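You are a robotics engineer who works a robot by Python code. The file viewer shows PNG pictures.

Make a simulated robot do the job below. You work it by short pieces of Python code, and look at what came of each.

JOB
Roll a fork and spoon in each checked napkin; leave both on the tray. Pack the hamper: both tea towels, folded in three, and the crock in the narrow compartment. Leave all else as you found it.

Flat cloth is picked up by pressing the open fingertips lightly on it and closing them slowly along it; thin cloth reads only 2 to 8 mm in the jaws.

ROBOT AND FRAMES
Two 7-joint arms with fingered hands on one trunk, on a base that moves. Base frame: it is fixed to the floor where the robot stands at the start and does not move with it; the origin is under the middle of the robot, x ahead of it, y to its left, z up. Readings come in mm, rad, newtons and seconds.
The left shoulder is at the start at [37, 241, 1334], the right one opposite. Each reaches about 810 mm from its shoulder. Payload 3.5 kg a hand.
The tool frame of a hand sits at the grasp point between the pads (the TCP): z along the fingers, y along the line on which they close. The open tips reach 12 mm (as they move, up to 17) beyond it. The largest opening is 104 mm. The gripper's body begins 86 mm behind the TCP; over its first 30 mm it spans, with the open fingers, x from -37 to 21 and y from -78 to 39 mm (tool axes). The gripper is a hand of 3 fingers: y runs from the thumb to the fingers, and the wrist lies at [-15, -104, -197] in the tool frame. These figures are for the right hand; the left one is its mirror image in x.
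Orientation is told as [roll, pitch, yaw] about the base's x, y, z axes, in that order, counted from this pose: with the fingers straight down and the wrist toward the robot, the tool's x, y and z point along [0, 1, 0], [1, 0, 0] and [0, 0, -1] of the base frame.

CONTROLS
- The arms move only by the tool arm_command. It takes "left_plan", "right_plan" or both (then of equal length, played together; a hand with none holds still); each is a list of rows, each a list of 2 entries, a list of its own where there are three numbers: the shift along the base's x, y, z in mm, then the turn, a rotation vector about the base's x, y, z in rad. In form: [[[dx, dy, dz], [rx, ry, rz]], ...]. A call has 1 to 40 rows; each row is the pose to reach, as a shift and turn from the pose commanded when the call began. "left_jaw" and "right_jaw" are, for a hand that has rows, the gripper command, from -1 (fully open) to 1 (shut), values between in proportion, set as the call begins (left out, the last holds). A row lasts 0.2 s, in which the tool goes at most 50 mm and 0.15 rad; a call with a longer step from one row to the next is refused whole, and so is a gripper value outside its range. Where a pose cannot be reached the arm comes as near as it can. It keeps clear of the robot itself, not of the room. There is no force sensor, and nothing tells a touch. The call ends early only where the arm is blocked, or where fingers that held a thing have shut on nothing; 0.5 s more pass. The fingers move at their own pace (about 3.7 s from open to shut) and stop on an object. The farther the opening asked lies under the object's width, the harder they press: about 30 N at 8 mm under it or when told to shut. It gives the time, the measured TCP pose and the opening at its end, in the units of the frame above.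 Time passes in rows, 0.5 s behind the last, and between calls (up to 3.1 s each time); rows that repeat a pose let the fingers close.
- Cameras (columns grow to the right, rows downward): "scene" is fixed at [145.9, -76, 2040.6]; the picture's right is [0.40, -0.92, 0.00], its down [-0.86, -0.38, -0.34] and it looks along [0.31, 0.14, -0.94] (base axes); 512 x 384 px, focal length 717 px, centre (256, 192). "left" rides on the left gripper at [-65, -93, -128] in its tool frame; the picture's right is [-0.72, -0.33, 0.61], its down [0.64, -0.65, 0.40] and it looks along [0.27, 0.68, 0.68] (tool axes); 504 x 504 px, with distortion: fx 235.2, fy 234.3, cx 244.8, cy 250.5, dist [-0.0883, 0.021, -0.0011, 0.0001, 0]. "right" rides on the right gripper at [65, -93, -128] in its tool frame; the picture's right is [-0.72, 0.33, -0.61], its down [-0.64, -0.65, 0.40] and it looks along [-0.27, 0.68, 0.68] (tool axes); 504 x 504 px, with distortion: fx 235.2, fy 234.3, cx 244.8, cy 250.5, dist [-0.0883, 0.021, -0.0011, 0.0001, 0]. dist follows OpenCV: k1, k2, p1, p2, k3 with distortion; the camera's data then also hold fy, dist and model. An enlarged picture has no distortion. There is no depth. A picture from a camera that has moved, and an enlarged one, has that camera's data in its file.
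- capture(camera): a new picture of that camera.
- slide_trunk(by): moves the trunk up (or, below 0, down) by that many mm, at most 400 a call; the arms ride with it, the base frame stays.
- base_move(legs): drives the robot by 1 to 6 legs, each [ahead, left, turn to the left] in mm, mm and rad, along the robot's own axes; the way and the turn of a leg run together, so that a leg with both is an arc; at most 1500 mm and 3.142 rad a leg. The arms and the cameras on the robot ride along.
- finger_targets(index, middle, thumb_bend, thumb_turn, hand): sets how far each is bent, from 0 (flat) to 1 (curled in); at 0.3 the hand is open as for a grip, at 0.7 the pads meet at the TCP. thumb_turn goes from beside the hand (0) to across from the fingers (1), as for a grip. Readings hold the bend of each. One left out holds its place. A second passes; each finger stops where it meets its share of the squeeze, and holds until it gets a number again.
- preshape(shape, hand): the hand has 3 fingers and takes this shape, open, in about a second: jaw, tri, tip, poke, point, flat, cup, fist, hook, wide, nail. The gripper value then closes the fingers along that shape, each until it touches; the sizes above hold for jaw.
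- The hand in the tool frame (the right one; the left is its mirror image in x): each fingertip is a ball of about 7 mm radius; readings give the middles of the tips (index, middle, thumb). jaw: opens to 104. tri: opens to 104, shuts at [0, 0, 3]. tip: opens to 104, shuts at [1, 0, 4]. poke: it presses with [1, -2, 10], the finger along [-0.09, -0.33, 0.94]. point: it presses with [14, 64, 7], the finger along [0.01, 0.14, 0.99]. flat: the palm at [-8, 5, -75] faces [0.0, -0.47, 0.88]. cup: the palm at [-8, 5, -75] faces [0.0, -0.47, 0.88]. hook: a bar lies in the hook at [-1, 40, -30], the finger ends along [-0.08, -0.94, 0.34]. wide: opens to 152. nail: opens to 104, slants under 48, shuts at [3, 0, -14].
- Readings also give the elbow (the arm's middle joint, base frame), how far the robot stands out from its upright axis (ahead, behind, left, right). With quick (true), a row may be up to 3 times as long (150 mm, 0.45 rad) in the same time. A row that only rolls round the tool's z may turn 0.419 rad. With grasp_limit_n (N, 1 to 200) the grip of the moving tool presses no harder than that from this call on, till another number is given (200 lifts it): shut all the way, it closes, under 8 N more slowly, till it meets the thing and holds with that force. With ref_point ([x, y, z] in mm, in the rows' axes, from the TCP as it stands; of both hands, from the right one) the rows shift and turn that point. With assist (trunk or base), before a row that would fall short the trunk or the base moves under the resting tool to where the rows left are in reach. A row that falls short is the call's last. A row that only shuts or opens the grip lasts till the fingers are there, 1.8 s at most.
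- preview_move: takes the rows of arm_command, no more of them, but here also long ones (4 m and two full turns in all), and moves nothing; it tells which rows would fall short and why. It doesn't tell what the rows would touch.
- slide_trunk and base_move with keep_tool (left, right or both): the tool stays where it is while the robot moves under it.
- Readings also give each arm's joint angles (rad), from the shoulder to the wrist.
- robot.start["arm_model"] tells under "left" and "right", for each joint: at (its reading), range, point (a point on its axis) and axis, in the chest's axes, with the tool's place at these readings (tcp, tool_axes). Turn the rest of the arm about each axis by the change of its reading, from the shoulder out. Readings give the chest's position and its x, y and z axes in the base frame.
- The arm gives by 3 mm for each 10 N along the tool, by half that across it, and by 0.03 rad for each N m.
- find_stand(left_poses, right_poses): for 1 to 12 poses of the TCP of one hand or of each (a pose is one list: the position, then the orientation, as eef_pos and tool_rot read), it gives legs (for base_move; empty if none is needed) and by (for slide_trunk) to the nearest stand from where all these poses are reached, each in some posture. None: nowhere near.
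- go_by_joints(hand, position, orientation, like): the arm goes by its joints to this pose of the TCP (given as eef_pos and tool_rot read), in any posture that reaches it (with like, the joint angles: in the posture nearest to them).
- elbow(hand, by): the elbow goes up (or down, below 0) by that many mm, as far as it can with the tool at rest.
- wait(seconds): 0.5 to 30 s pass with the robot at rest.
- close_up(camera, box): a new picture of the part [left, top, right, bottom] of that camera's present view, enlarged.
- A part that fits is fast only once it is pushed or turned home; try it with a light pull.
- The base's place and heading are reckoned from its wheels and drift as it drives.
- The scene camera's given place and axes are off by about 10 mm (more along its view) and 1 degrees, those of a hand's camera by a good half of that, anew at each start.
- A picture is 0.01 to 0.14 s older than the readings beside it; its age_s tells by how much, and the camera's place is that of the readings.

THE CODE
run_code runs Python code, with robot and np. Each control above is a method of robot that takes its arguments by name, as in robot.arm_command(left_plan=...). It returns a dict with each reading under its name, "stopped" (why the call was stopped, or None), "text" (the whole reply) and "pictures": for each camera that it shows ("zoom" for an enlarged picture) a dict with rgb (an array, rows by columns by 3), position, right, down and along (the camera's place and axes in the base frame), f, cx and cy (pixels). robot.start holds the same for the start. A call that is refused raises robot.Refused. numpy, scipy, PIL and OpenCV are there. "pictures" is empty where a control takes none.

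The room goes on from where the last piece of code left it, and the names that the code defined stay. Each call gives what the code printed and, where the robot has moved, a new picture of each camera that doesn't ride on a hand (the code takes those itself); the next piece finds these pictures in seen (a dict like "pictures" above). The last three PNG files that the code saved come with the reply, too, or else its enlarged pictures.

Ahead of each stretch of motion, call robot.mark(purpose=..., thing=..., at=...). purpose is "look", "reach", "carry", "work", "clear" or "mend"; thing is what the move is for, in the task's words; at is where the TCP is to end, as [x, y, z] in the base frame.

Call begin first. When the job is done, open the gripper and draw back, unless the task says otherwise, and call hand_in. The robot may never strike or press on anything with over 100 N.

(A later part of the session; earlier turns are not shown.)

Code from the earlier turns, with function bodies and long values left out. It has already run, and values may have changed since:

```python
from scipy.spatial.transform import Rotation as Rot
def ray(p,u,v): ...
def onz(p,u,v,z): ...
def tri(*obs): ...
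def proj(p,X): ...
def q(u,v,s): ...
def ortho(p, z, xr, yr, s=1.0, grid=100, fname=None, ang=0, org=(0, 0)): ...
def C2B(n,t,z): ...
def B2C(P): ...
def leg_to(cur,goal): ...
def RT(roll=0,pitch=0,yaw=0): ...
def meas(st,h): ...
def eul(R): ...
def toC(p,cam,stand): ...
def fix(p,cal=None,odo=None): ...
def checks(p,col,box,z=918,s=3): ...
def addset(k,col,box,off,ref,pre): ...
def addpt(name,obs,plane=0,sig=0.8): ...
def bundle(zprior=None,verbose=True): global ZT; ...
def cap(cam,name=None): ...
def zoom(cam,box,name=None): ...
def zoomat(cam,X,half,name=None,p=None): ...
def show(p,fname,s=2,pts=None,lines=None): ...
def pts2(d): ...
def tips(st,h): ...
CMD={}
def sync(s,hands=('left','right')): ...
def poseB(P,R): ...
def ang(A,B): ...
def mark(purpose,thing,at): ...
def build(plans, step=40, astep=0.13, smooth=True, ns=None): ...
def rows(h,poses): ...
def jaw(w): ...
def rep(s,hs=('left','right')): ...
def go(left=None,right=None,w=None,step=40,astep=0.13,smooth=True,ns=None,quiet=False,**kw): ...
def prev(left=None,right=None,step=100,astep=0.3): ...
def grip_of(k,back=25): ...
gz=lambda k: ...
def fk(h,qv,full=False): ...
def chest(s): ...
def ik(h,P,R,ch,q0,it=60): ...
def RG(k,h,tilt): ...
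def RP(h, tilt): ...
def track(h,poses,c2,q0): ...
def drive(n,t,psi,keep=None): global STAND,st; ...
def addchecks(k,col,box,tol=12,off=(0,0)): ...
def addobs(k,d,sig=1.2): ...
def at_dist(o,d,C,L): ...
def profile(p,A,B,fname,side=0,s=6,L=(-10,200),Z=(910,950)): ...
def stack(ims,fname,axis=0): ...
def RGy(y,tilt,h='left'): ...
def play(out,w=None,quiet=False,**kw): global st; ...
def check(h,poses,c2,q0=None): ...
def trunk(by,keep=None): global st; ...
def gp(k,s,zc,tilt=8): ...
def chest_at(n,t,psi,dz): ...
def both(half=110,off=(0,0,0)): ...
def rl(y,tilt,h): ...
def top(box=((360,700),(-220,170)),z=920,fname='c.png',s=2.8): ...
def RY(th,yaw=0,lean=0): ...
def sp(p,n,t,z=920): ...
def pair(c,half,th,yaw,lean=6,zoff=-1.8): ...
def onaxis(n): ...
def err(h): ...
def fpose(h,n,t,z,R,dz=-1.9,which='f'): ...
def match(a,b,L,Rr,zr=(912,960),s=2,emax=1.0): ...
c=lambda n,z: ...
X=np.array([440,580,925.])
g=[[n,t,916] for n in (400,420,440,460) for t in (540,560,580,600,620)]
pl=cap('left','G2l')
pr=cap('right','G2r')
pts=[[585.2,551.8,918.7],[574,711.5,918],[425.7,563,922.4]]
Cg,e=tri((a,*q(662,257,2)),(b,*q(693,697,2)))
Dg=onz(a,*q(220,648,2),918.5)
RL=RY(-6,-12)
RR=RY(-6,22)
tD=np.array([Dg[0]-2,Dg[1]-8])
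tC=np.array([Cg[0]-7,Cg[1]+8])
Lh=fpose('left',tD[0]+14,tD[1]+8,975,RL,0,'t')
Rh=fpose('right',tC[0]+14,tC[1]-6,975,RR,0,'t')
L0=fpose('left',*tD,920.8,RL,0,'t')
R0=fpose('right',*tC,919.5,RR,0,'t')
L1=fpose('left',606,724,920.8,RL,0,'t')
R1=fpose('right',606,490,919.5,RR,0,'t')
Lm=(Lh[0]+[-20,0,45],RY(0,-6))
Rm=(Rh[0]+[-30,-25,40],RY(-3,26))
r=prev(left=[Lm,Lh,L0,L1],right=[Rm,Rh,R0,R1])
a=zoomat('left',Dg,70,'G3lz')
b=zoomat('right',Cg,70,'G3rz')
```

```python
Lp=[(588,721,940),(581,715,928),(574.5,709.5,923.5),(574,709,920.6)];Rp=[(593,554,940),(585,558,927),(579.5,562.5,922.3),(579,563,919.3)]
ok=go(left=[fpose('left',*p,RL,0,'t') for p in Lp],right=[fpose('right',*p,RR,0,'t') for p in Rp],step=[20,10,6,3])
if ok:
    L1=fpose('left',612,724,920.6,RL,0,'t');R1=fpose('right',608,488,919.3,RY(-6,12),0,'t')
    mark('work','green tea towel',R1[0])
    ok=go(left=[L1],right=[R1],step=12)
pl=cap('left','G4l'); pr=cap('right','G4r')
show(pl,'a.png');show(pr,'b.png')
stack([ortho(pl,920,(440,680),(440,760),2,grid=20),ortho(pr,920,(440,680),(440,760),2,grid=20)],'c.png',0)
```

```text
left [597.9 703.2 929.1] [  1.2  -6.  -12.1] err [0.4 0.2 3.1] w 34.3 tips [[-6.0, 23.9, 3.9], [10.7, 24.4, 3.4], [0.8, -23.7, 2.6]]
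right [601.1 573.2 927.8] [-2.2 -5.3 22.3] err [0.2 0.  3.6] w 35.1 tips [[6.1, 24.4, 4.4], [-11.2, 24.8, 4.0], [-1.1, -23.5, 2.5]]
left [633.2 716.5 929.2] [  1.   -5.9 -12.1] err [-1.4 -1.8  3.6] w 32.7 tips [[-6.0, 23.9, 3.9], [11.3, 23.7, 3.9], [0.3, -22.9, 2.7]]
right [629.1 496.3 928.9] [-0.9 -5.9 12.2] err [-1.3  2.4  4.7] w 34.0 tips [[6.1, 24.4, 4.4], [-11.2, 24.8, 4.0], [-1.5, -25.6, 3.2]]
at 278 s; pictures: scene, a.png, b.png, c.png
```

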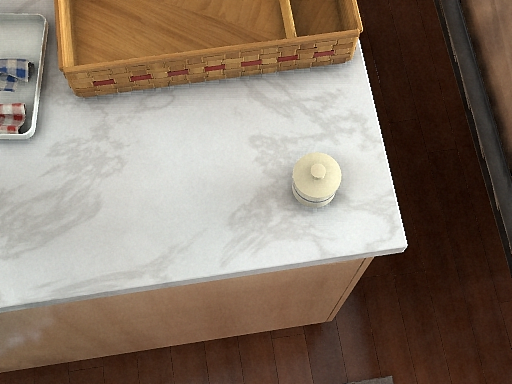

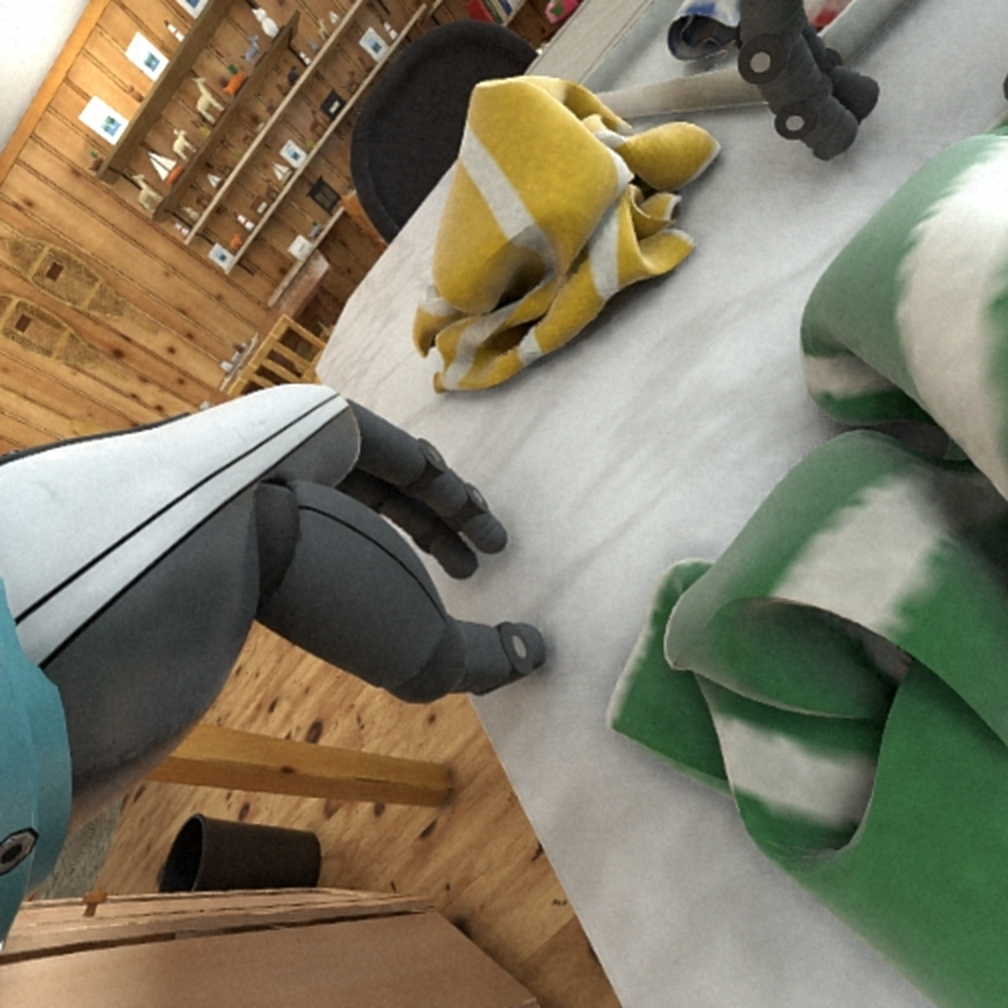

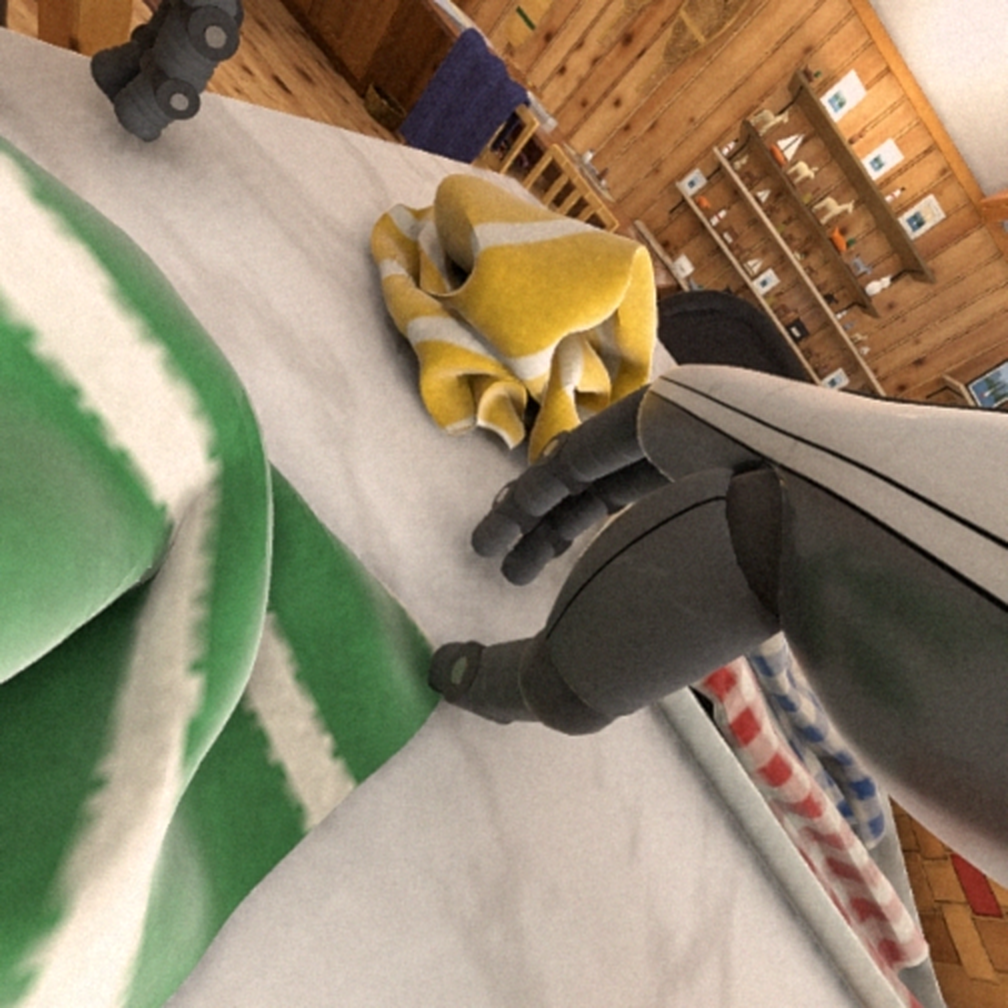

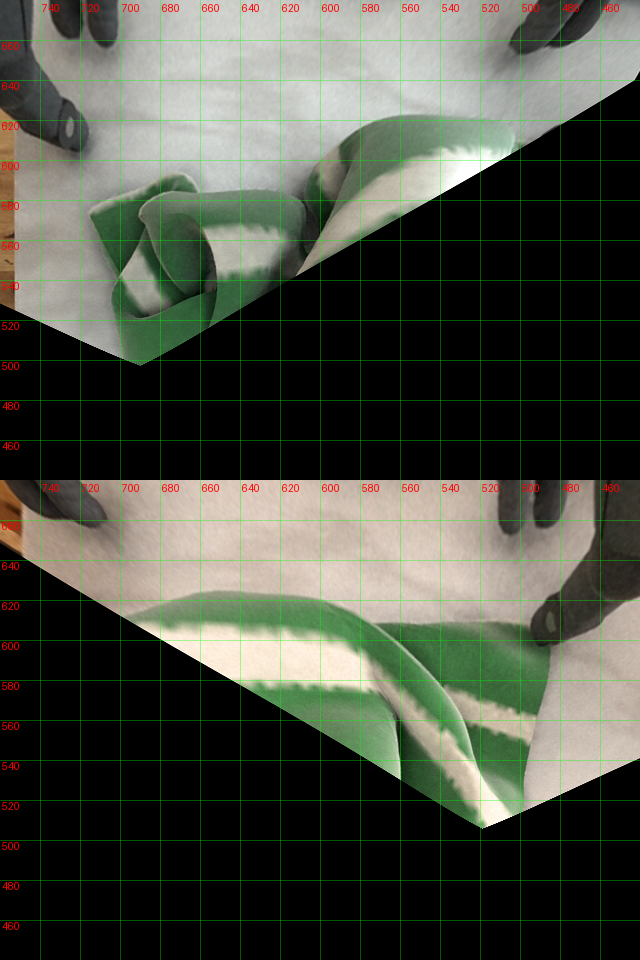

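```python
Lp=[(604,720,932),(583,710,933),(571,703.5,927),(569.5,703,920.4)]
mark('mend','green tea towel',fpose('left',*Lp[-1],RL,0,'t')[0])
ok=go(left=[fpose('left',*p,RL,0,'t') for p in Lp],step=[12,12,8,4])
if ok:
    L1=fpose('left',606,727,920.4,RY(-6,-6),0,'t')
    mark('work','green tea towel',L1[0])
    ok=go(left=[L1],step=10)
pl=cap('left','G5l'); pr=cap('right','G5r')
show(pl,'a.png');show(pr,'b.png')
stack([ortho(pl,920,(440,680),(440,760),2,grid=20),ortho(pr,920,(440,680),(440,760),2,grid=20)],'c.png',0)
```

```text
left [591.5 697.5 928.9] [  1.2  -6.1 -12.1] err [ 0.1 -0.5  3.5] w 35.6 tips [[-6.0, 23.9, 3.9], [10.8, 23.6, 3.3], [1.1, -24.0, 2.1]]
left [628.  721.6 928.5] [ 0.3 -5.9 -6. ] err [-1.4 -1.8  3.5] w 34.3 tips [[-6.0, 23.9, 3.9], [10.5, 23.1, 4.6], [1.5, -22.1, 2.1]]
at 281 s; pictures: scene, a.png, b.png, c.png
```

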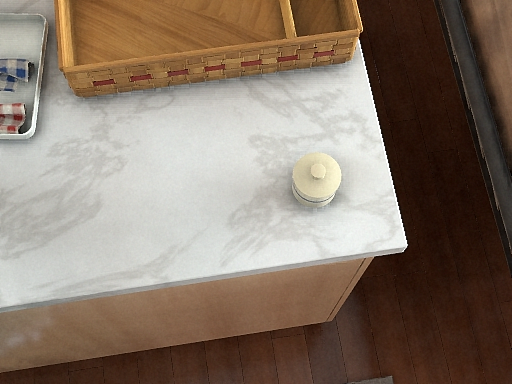

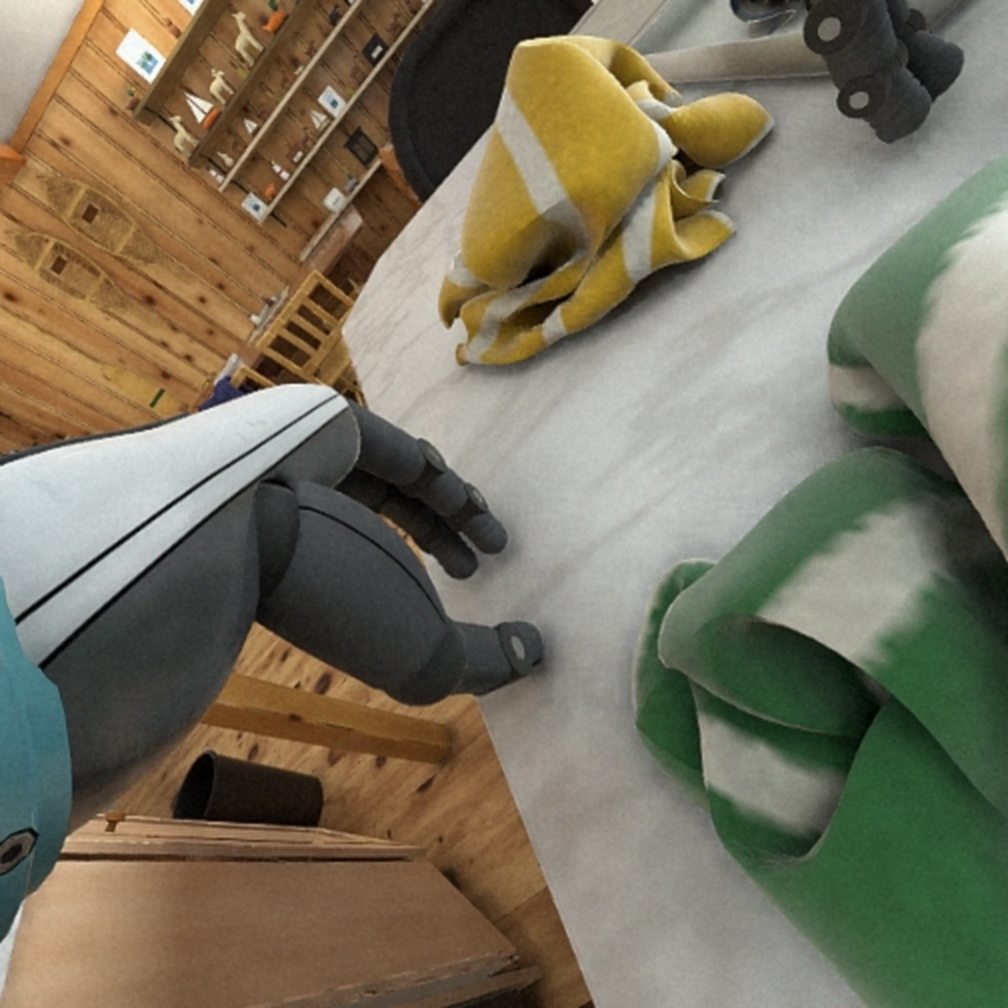

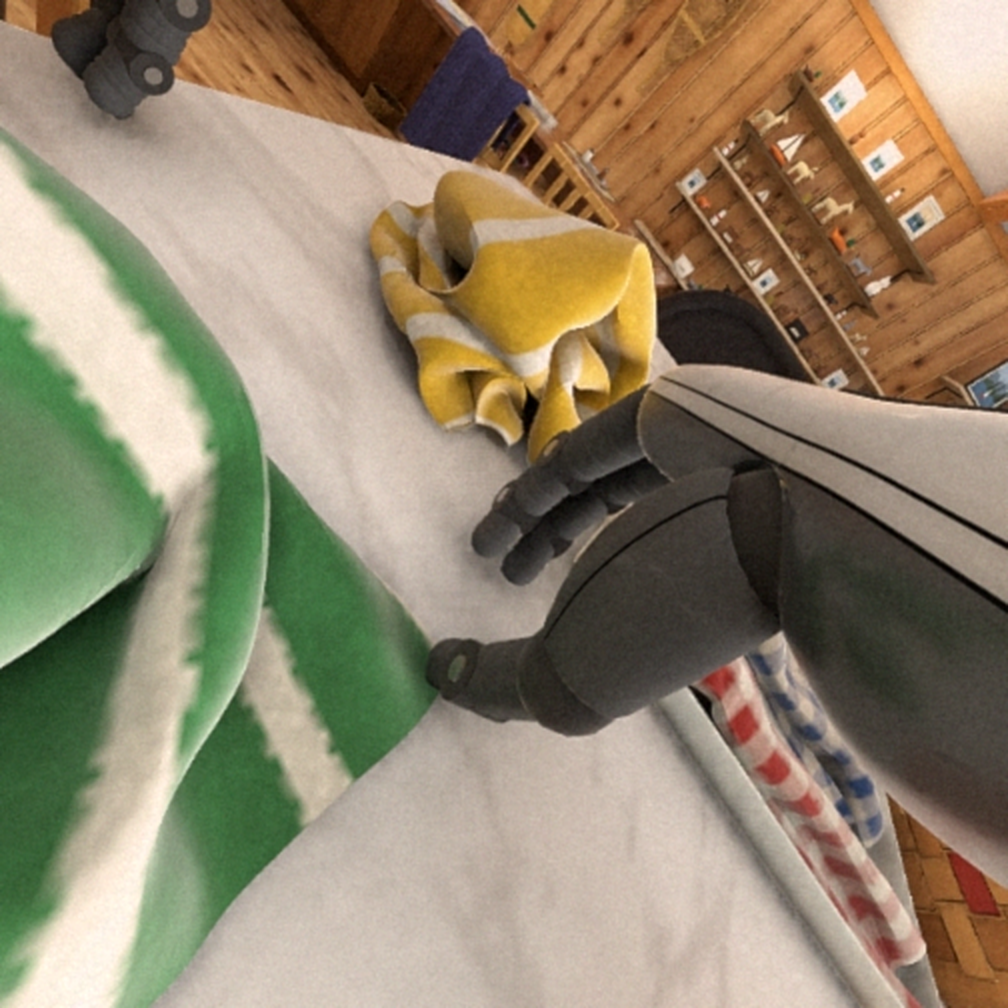

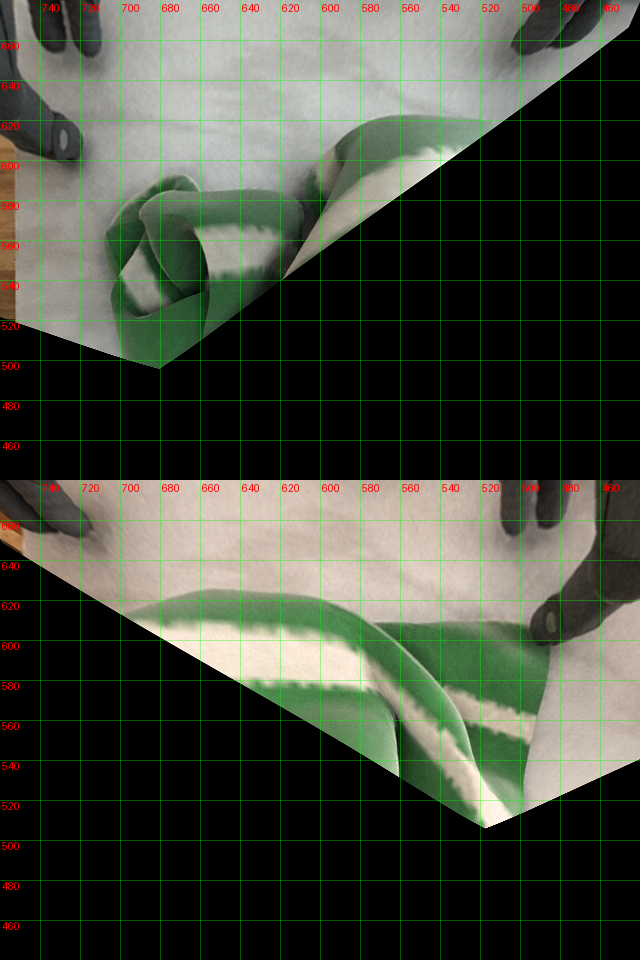

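```python
a=zoomat('left',np.array([572,690,922.]),75,'G5lz'); b=zoomat('right',np.array([595,510,920.]),75,'G5rz')
g=[[n,t,916] for n in (540,560,580,600) for t in (660,680,700,720)]
show(a,'a.png',pts=g);show(b,'b.png',pts=[[n,t,916] for n in (560,580,600,620) for t in (480,500,520,540)])
print(a['position'],b['position'])
```

```text
[ 514.514  666.404 1050.368] [ 518.008  536.215 1039.97 ]
at 281 s; pictures: a.png, b.png
```

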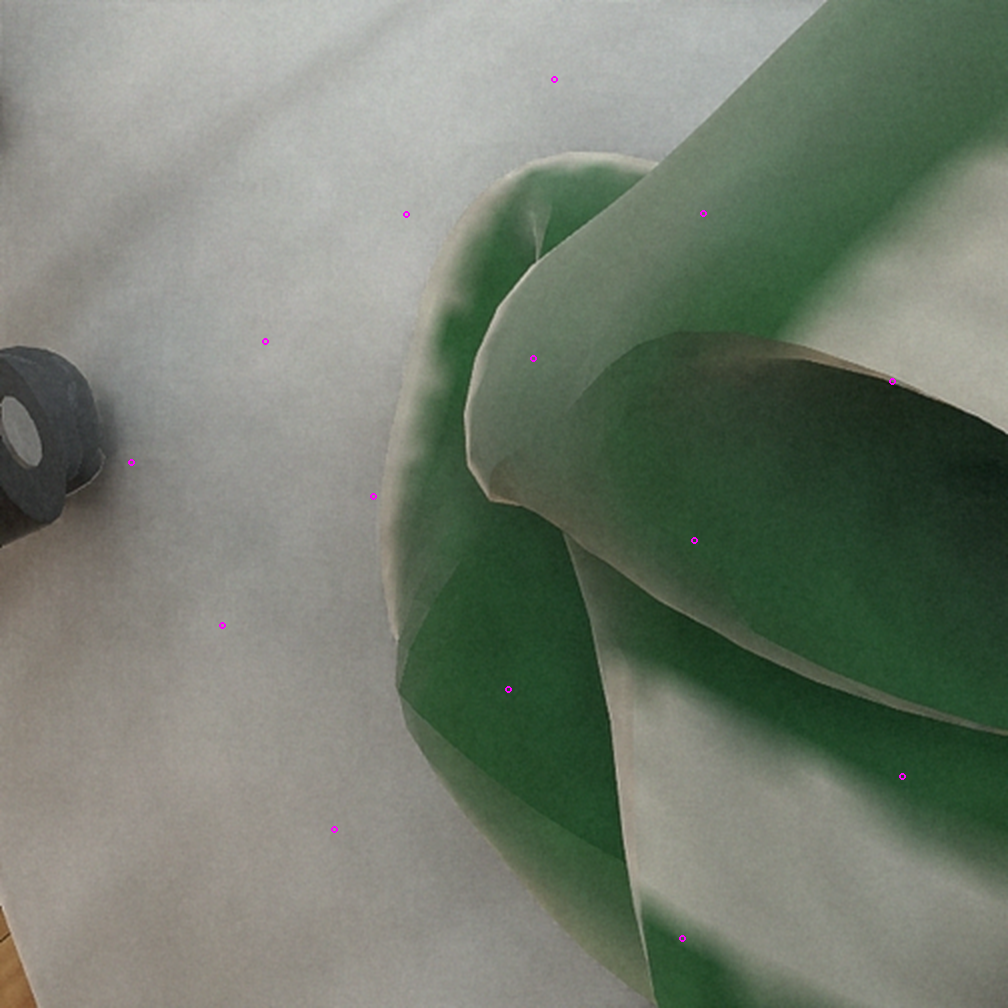

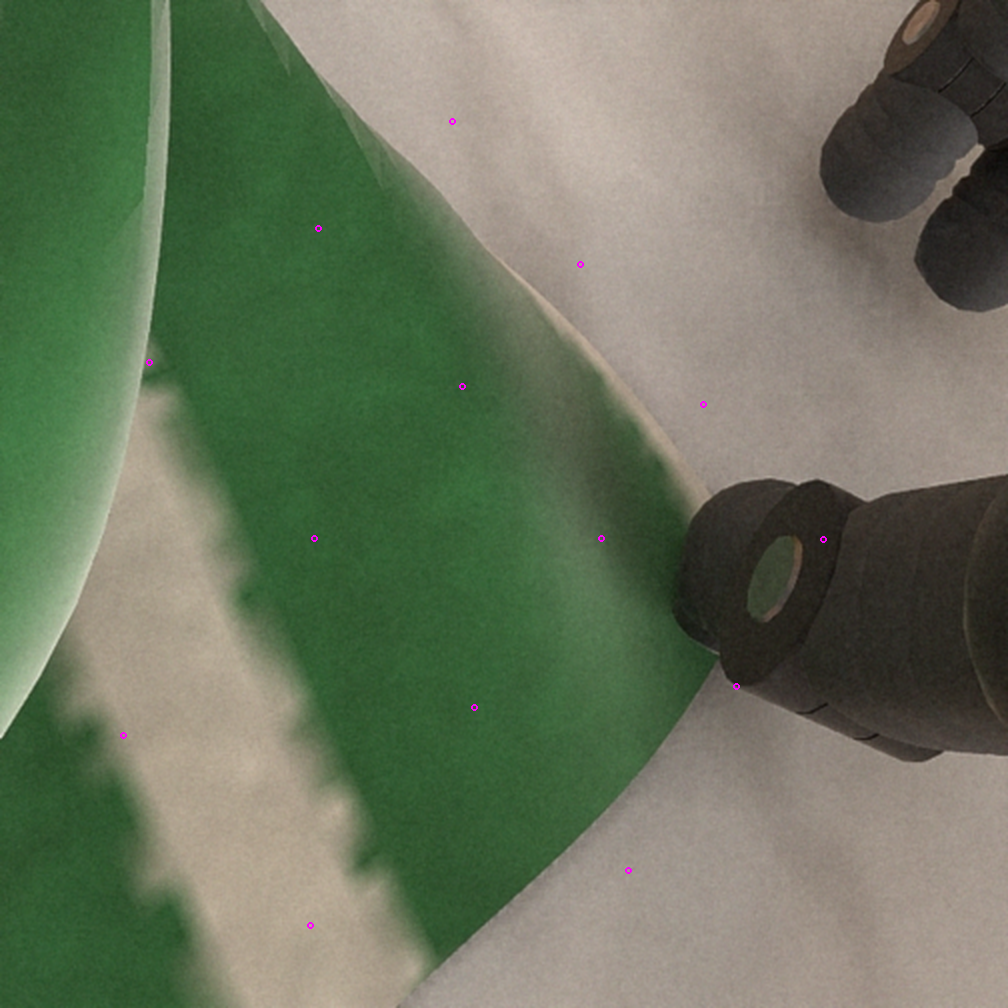

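```python
RRg=RY(0,4);Pg=np.array([579.5,508,921.8])
Lw=[(np.array([628,730,960.]),RY(-5,-4,-4)),(np.array([610,750,1010.]),RY(-2,0,-12)),(np.array([595,762,1035.]),RY(0,0,-18)),(np.array([588,768,1045.]),RY(0,0,-21))]
Rw=[(np.array([625,497,944.]),RY(-5,11)),(np.array([584,506,946.]),RRg),(Pg+[0,0,8],RRg),(Pg,RRg)]
mark('reach','green tea towel',Pg)
ok=go(left=Lw,right=Rw,step=[20,24,14,5])
b=zoomat('right',CMD['right'][0],70);show(b,'b.png')
if ok:
    ok=go(right=[(Pg,RRg)],w=0,ns=[8],grasp_limit_n=10)
a=zoomat('right',CMD['right'][0],70);show(a,'a.png')
```

```text
left [ 588.1  768.  1045.2] [-21.    0.    0.2] err [0.1 0.  0.2] w 35.9 tips [[-6.0, 23.9, 3.9], [10.6, 24.1, 2.8], [-0.3, -24.6, 2.0]]
right [580.3 508.5 925.9] [-0.1 -0.1  4.3] err [0.8 0.5 4.1] w 34.8 tips [[6.1, 24.4, 4.4], [-11.2, 24.8, 4.0], [0.5, -25.2, 2.7]]
right [579.9 509.2 926.9] [ 0.1 -0.1  3.9] err [0.4 1.2 5.1] w 0.0 tips [[4.6, 3.9, 3.9], [-11.4, 1.0, 5.4], [-1.3, -9.7, 4.0]]
at 288 s; pictures: scene, b.png, a.png
```

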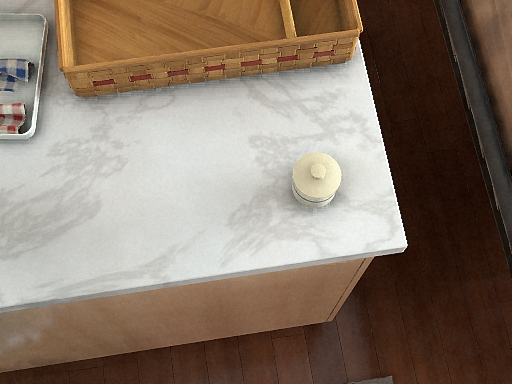

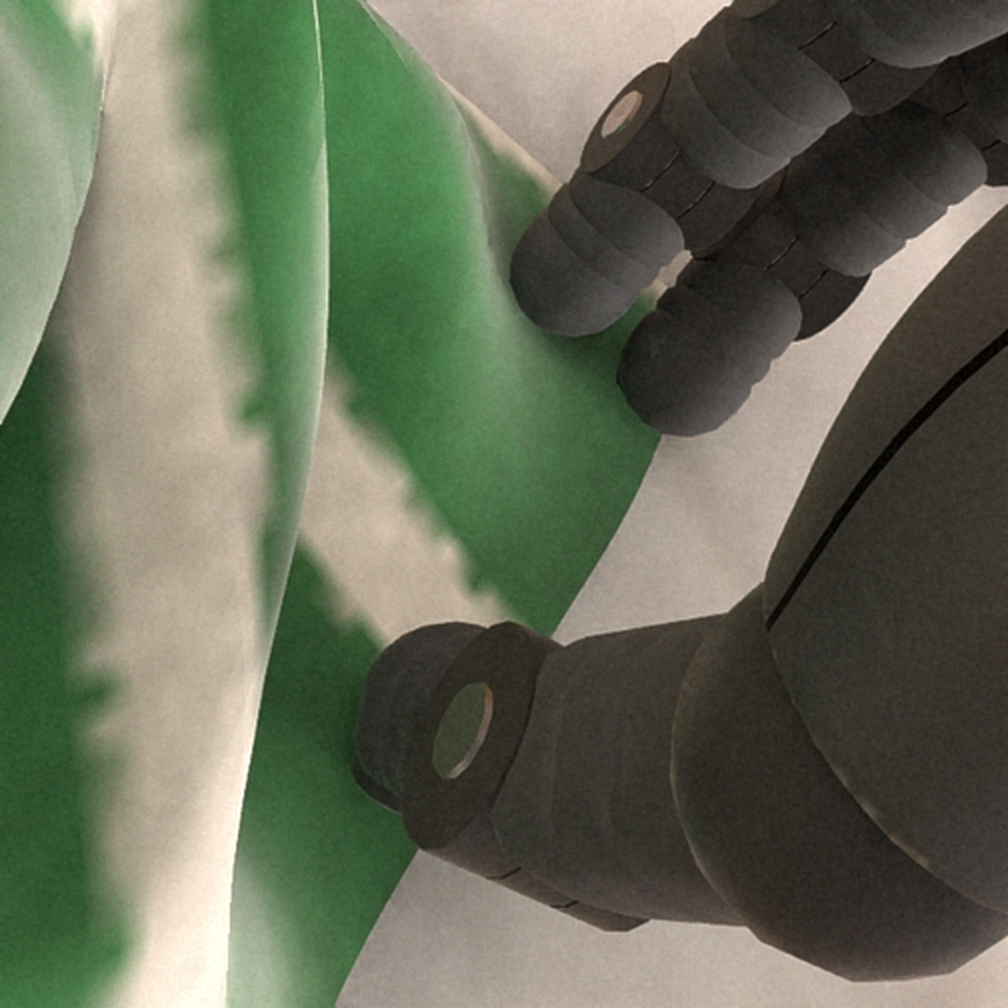

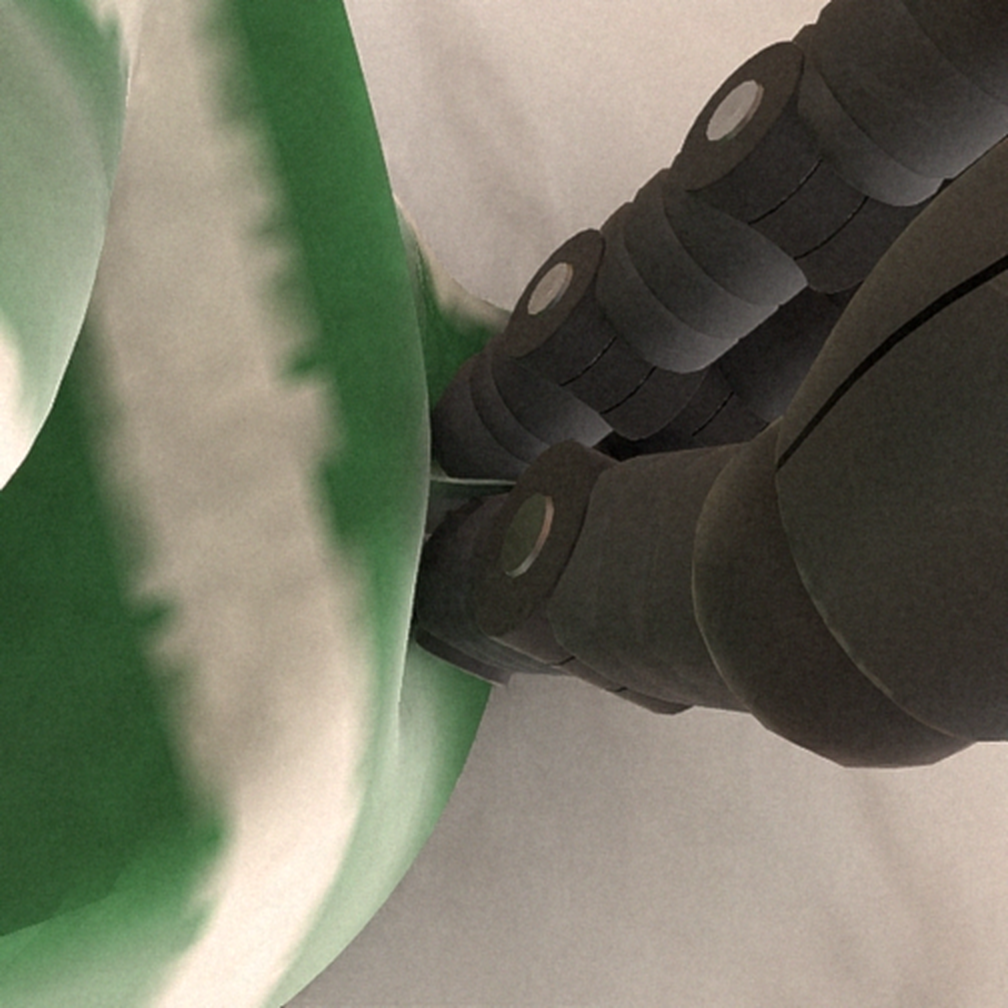

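```python
Rw=[(np.array([582,495,965.]),RY(-2,4)),(np.array([575,470,1080.]),RY(-14,4)),(np.array([560,465,1240.]),RY(-34,3)),(np.array([545,475,1390.]),RY(-55,0))]
Lw=[(np.array([580,772,1055.]),RY(0,0,-23)),(np.array([560,776,1090.]),RY(-3,0,-30)),(np.array([530,770,1130.]),RY(-8,0,-40)),(np.array([510,750,1160.]),RY(-12,0,-48))]
r=prev(left=Lw,right=Rw)
if 'every row' in r['text']:
    mark('carry','green tea towel',Rw[-1][0])
    ok=go(left=Lw,right=Rw,step=[14,30,36,30],w={'left':50},grasp_limit_n=15)
    pl=cap('left','G6l'); pr=cap('right','G6r')
    show(pl,'a.png');show(pr,'b.png')
```

```text
7 rows: every row is in reach
left fingertips at the last pose, as now bent (base frame): [[43.0, 913.0, 1167.0], [38.0, 925.0, 1155.0], [0.0, 892.0, 1154.0]]
right fingertips at the last pose, as now bent (base frame): [[200.0, 703.0, 1391.0], [208.0, 689.0, 1388.0], [196.0, 694.0, 1380.0]]
left [ 510.3  750.1 1160.4] [-48.  -12.    0.3] err [0.3 0.1 0.4] w 49.4 tips [[-5.8, 32.3, 3.5], [10.5, 31.9, 4.3], [-0.2, -31.9, 1.9]]
right [ 544.4  475.3 1389.8] [  0.3 -55.2  -0.3] err [-0.6  0.3 -0.2] w 0.0 tips [[3.0, 4.1, 4.3], [-12.3, 0.0, 4.2], [-2.7, -10.1, 4.1]]
at 293 s; pictures: scene, a.png, b.png
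```

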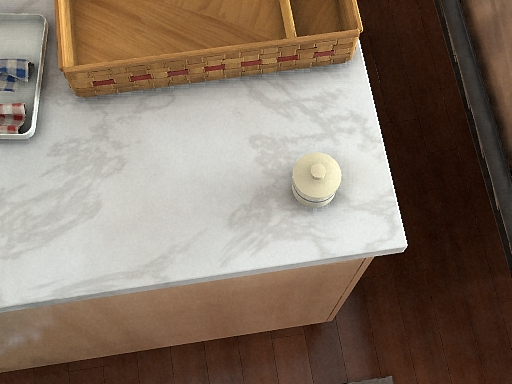

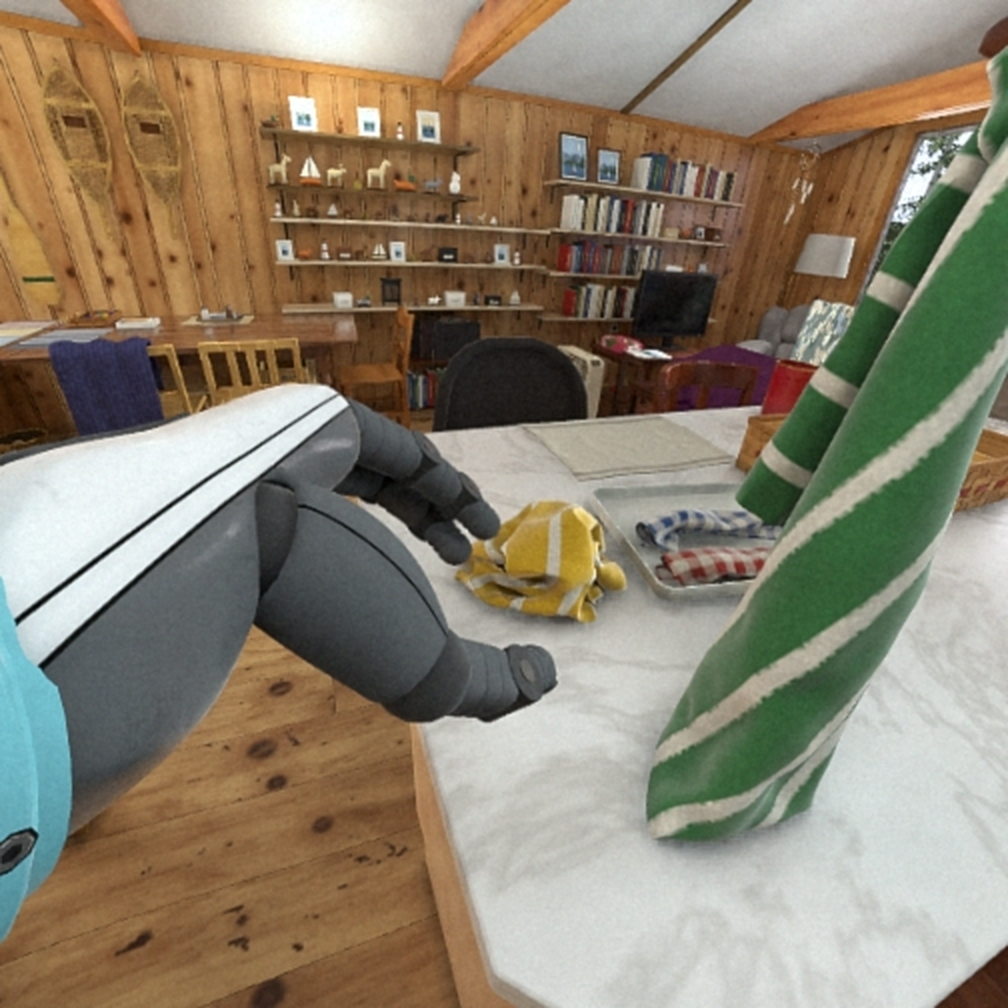

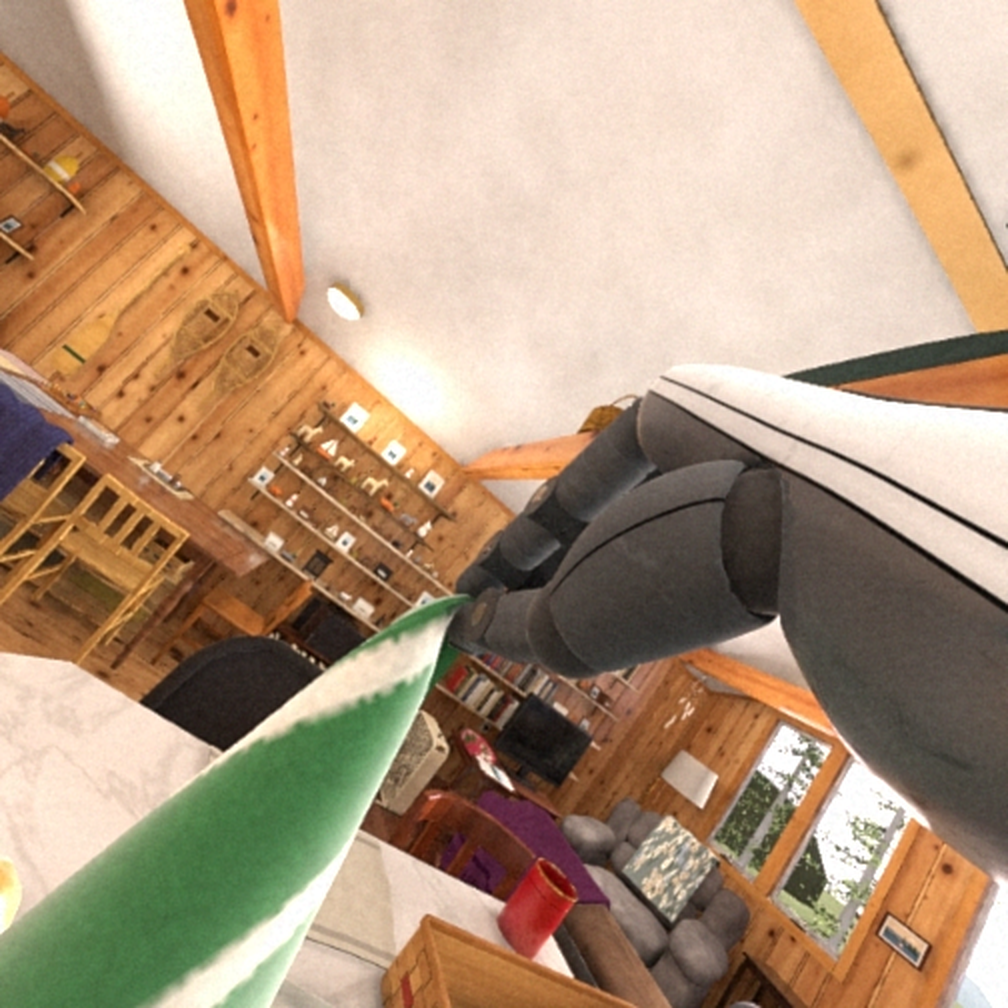

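```python
for z in (1160,1140,1120,1100,1080): print(z,onz(pl,*q(738,497,2),z).round(0))
print('bottom',onz(pl,*q(660,838,2),917).round(0),onz(pl,*q(812,808,2),917).round(0),pl['position'])
a=zoom('left',[340,130,480,270],'G6a');show(a,'a.png')
b=zoom('left',[300,290,450,440],'G6b');show(b,'b.png')
c=zoom('left',[400,10,504,114],'G6c');show(c,'c.png')
```

```text
1160 [ 542.  599. 1160.]
1140 [ 569.  564. 1140.]
1120 [ 595.  528. 1120.]
1100 [ 622.  493. 1100.]
1080 [ 649.  457. 1080.]
bottom [484. 622. 917.] [458. 497. 917.] [ 389.506  803.559 1275.287]
at 298 s; pictures: a.png, b.png, c.png
```

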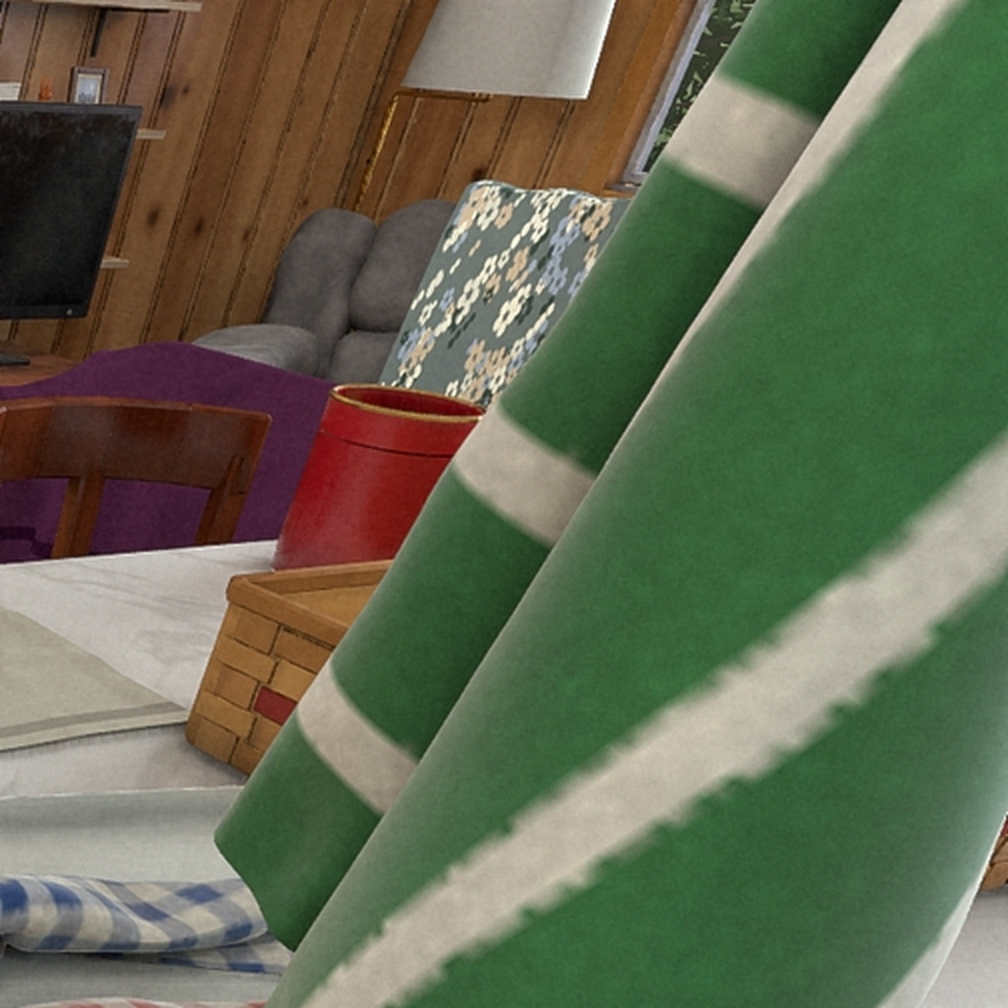

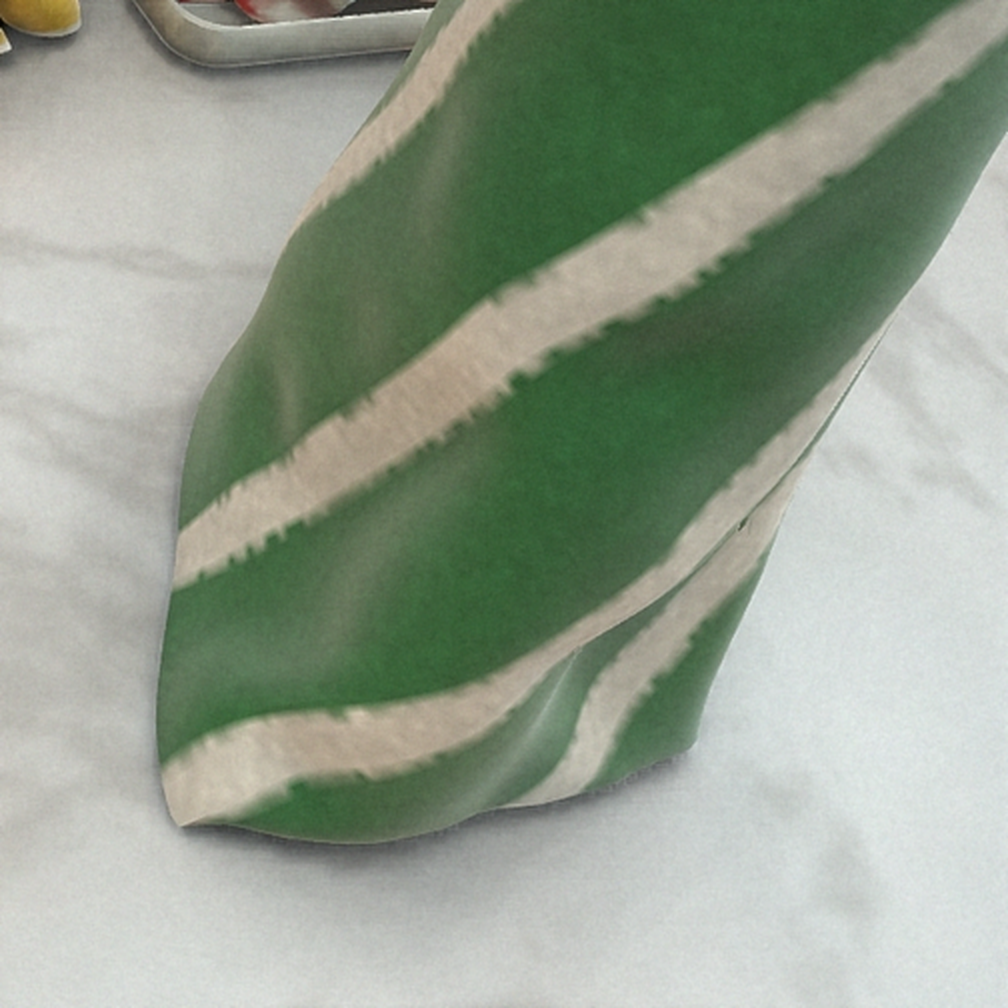

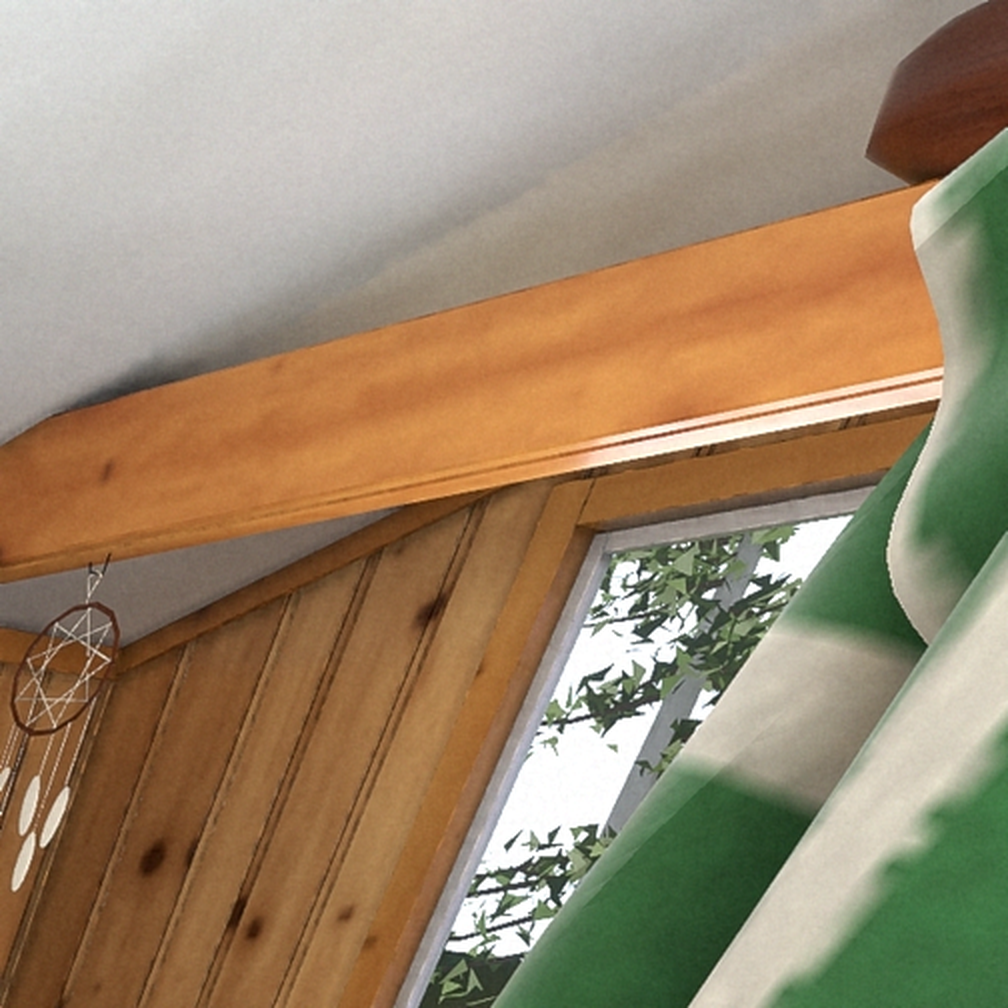

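```python
def RZ(a): return Rot.from_euler('z',a,degrees=True).as_matrix()
Rw=[(np.array([540,490,1500.]),RZ(10)@RY(-68)),(np.array([535,505,1510.]),RZ(65)@RY(-70))]
Lw=[(np.array([505,755,1190.]),RY(-14,0,-50)),(np.array([500,745,1230.]),RY(-14,0,-55))]
r=prev(left=Lw,right=Rw)
if 'every row' in r['text']:
    ok=go(left=Lw,right=Rw,step=22,astep=0.1)
    pl=cap('left','G7l'); pr=cap('right','G7r')
    show(pl,'a.png');show(pr,'b.png')
```

```text
6 rows: every row is in reach
left fingertips at the last pose, as now bent (base frame): [[43.0, 908.0, 1240.0], [41.0, 918.0, 1227.0], [-11.0, 879.0, 1221.0]]
right fingertips at the last pose, as now bent (base frame): [[170.0, 720.0, 1512.0], [185.0, 721.0, 1509.0], [175.0, 716.0, 1499.0]]
left [ 500.5  744.5 1229.8] [-54.7 -13.9   0.1] err [ 0.5 -0.5 -0.2] w 49.4 tips [[-5.8, 32.3, 3.5], [10.5, 31.9, 4.3], [-0.2, -31.9, 1.9]]
right [ 535.4  506.  1510.2] [  0.3 -70.   64.9] err [0.4 1.  0.2] w 0.0 tips [[3.0, 4.1, 4.3], [-12.3, 0.0, 4.2], [-2.7, -10.1, 4.1]]
at 303 s; pictures: scene, a.png, b.png
```

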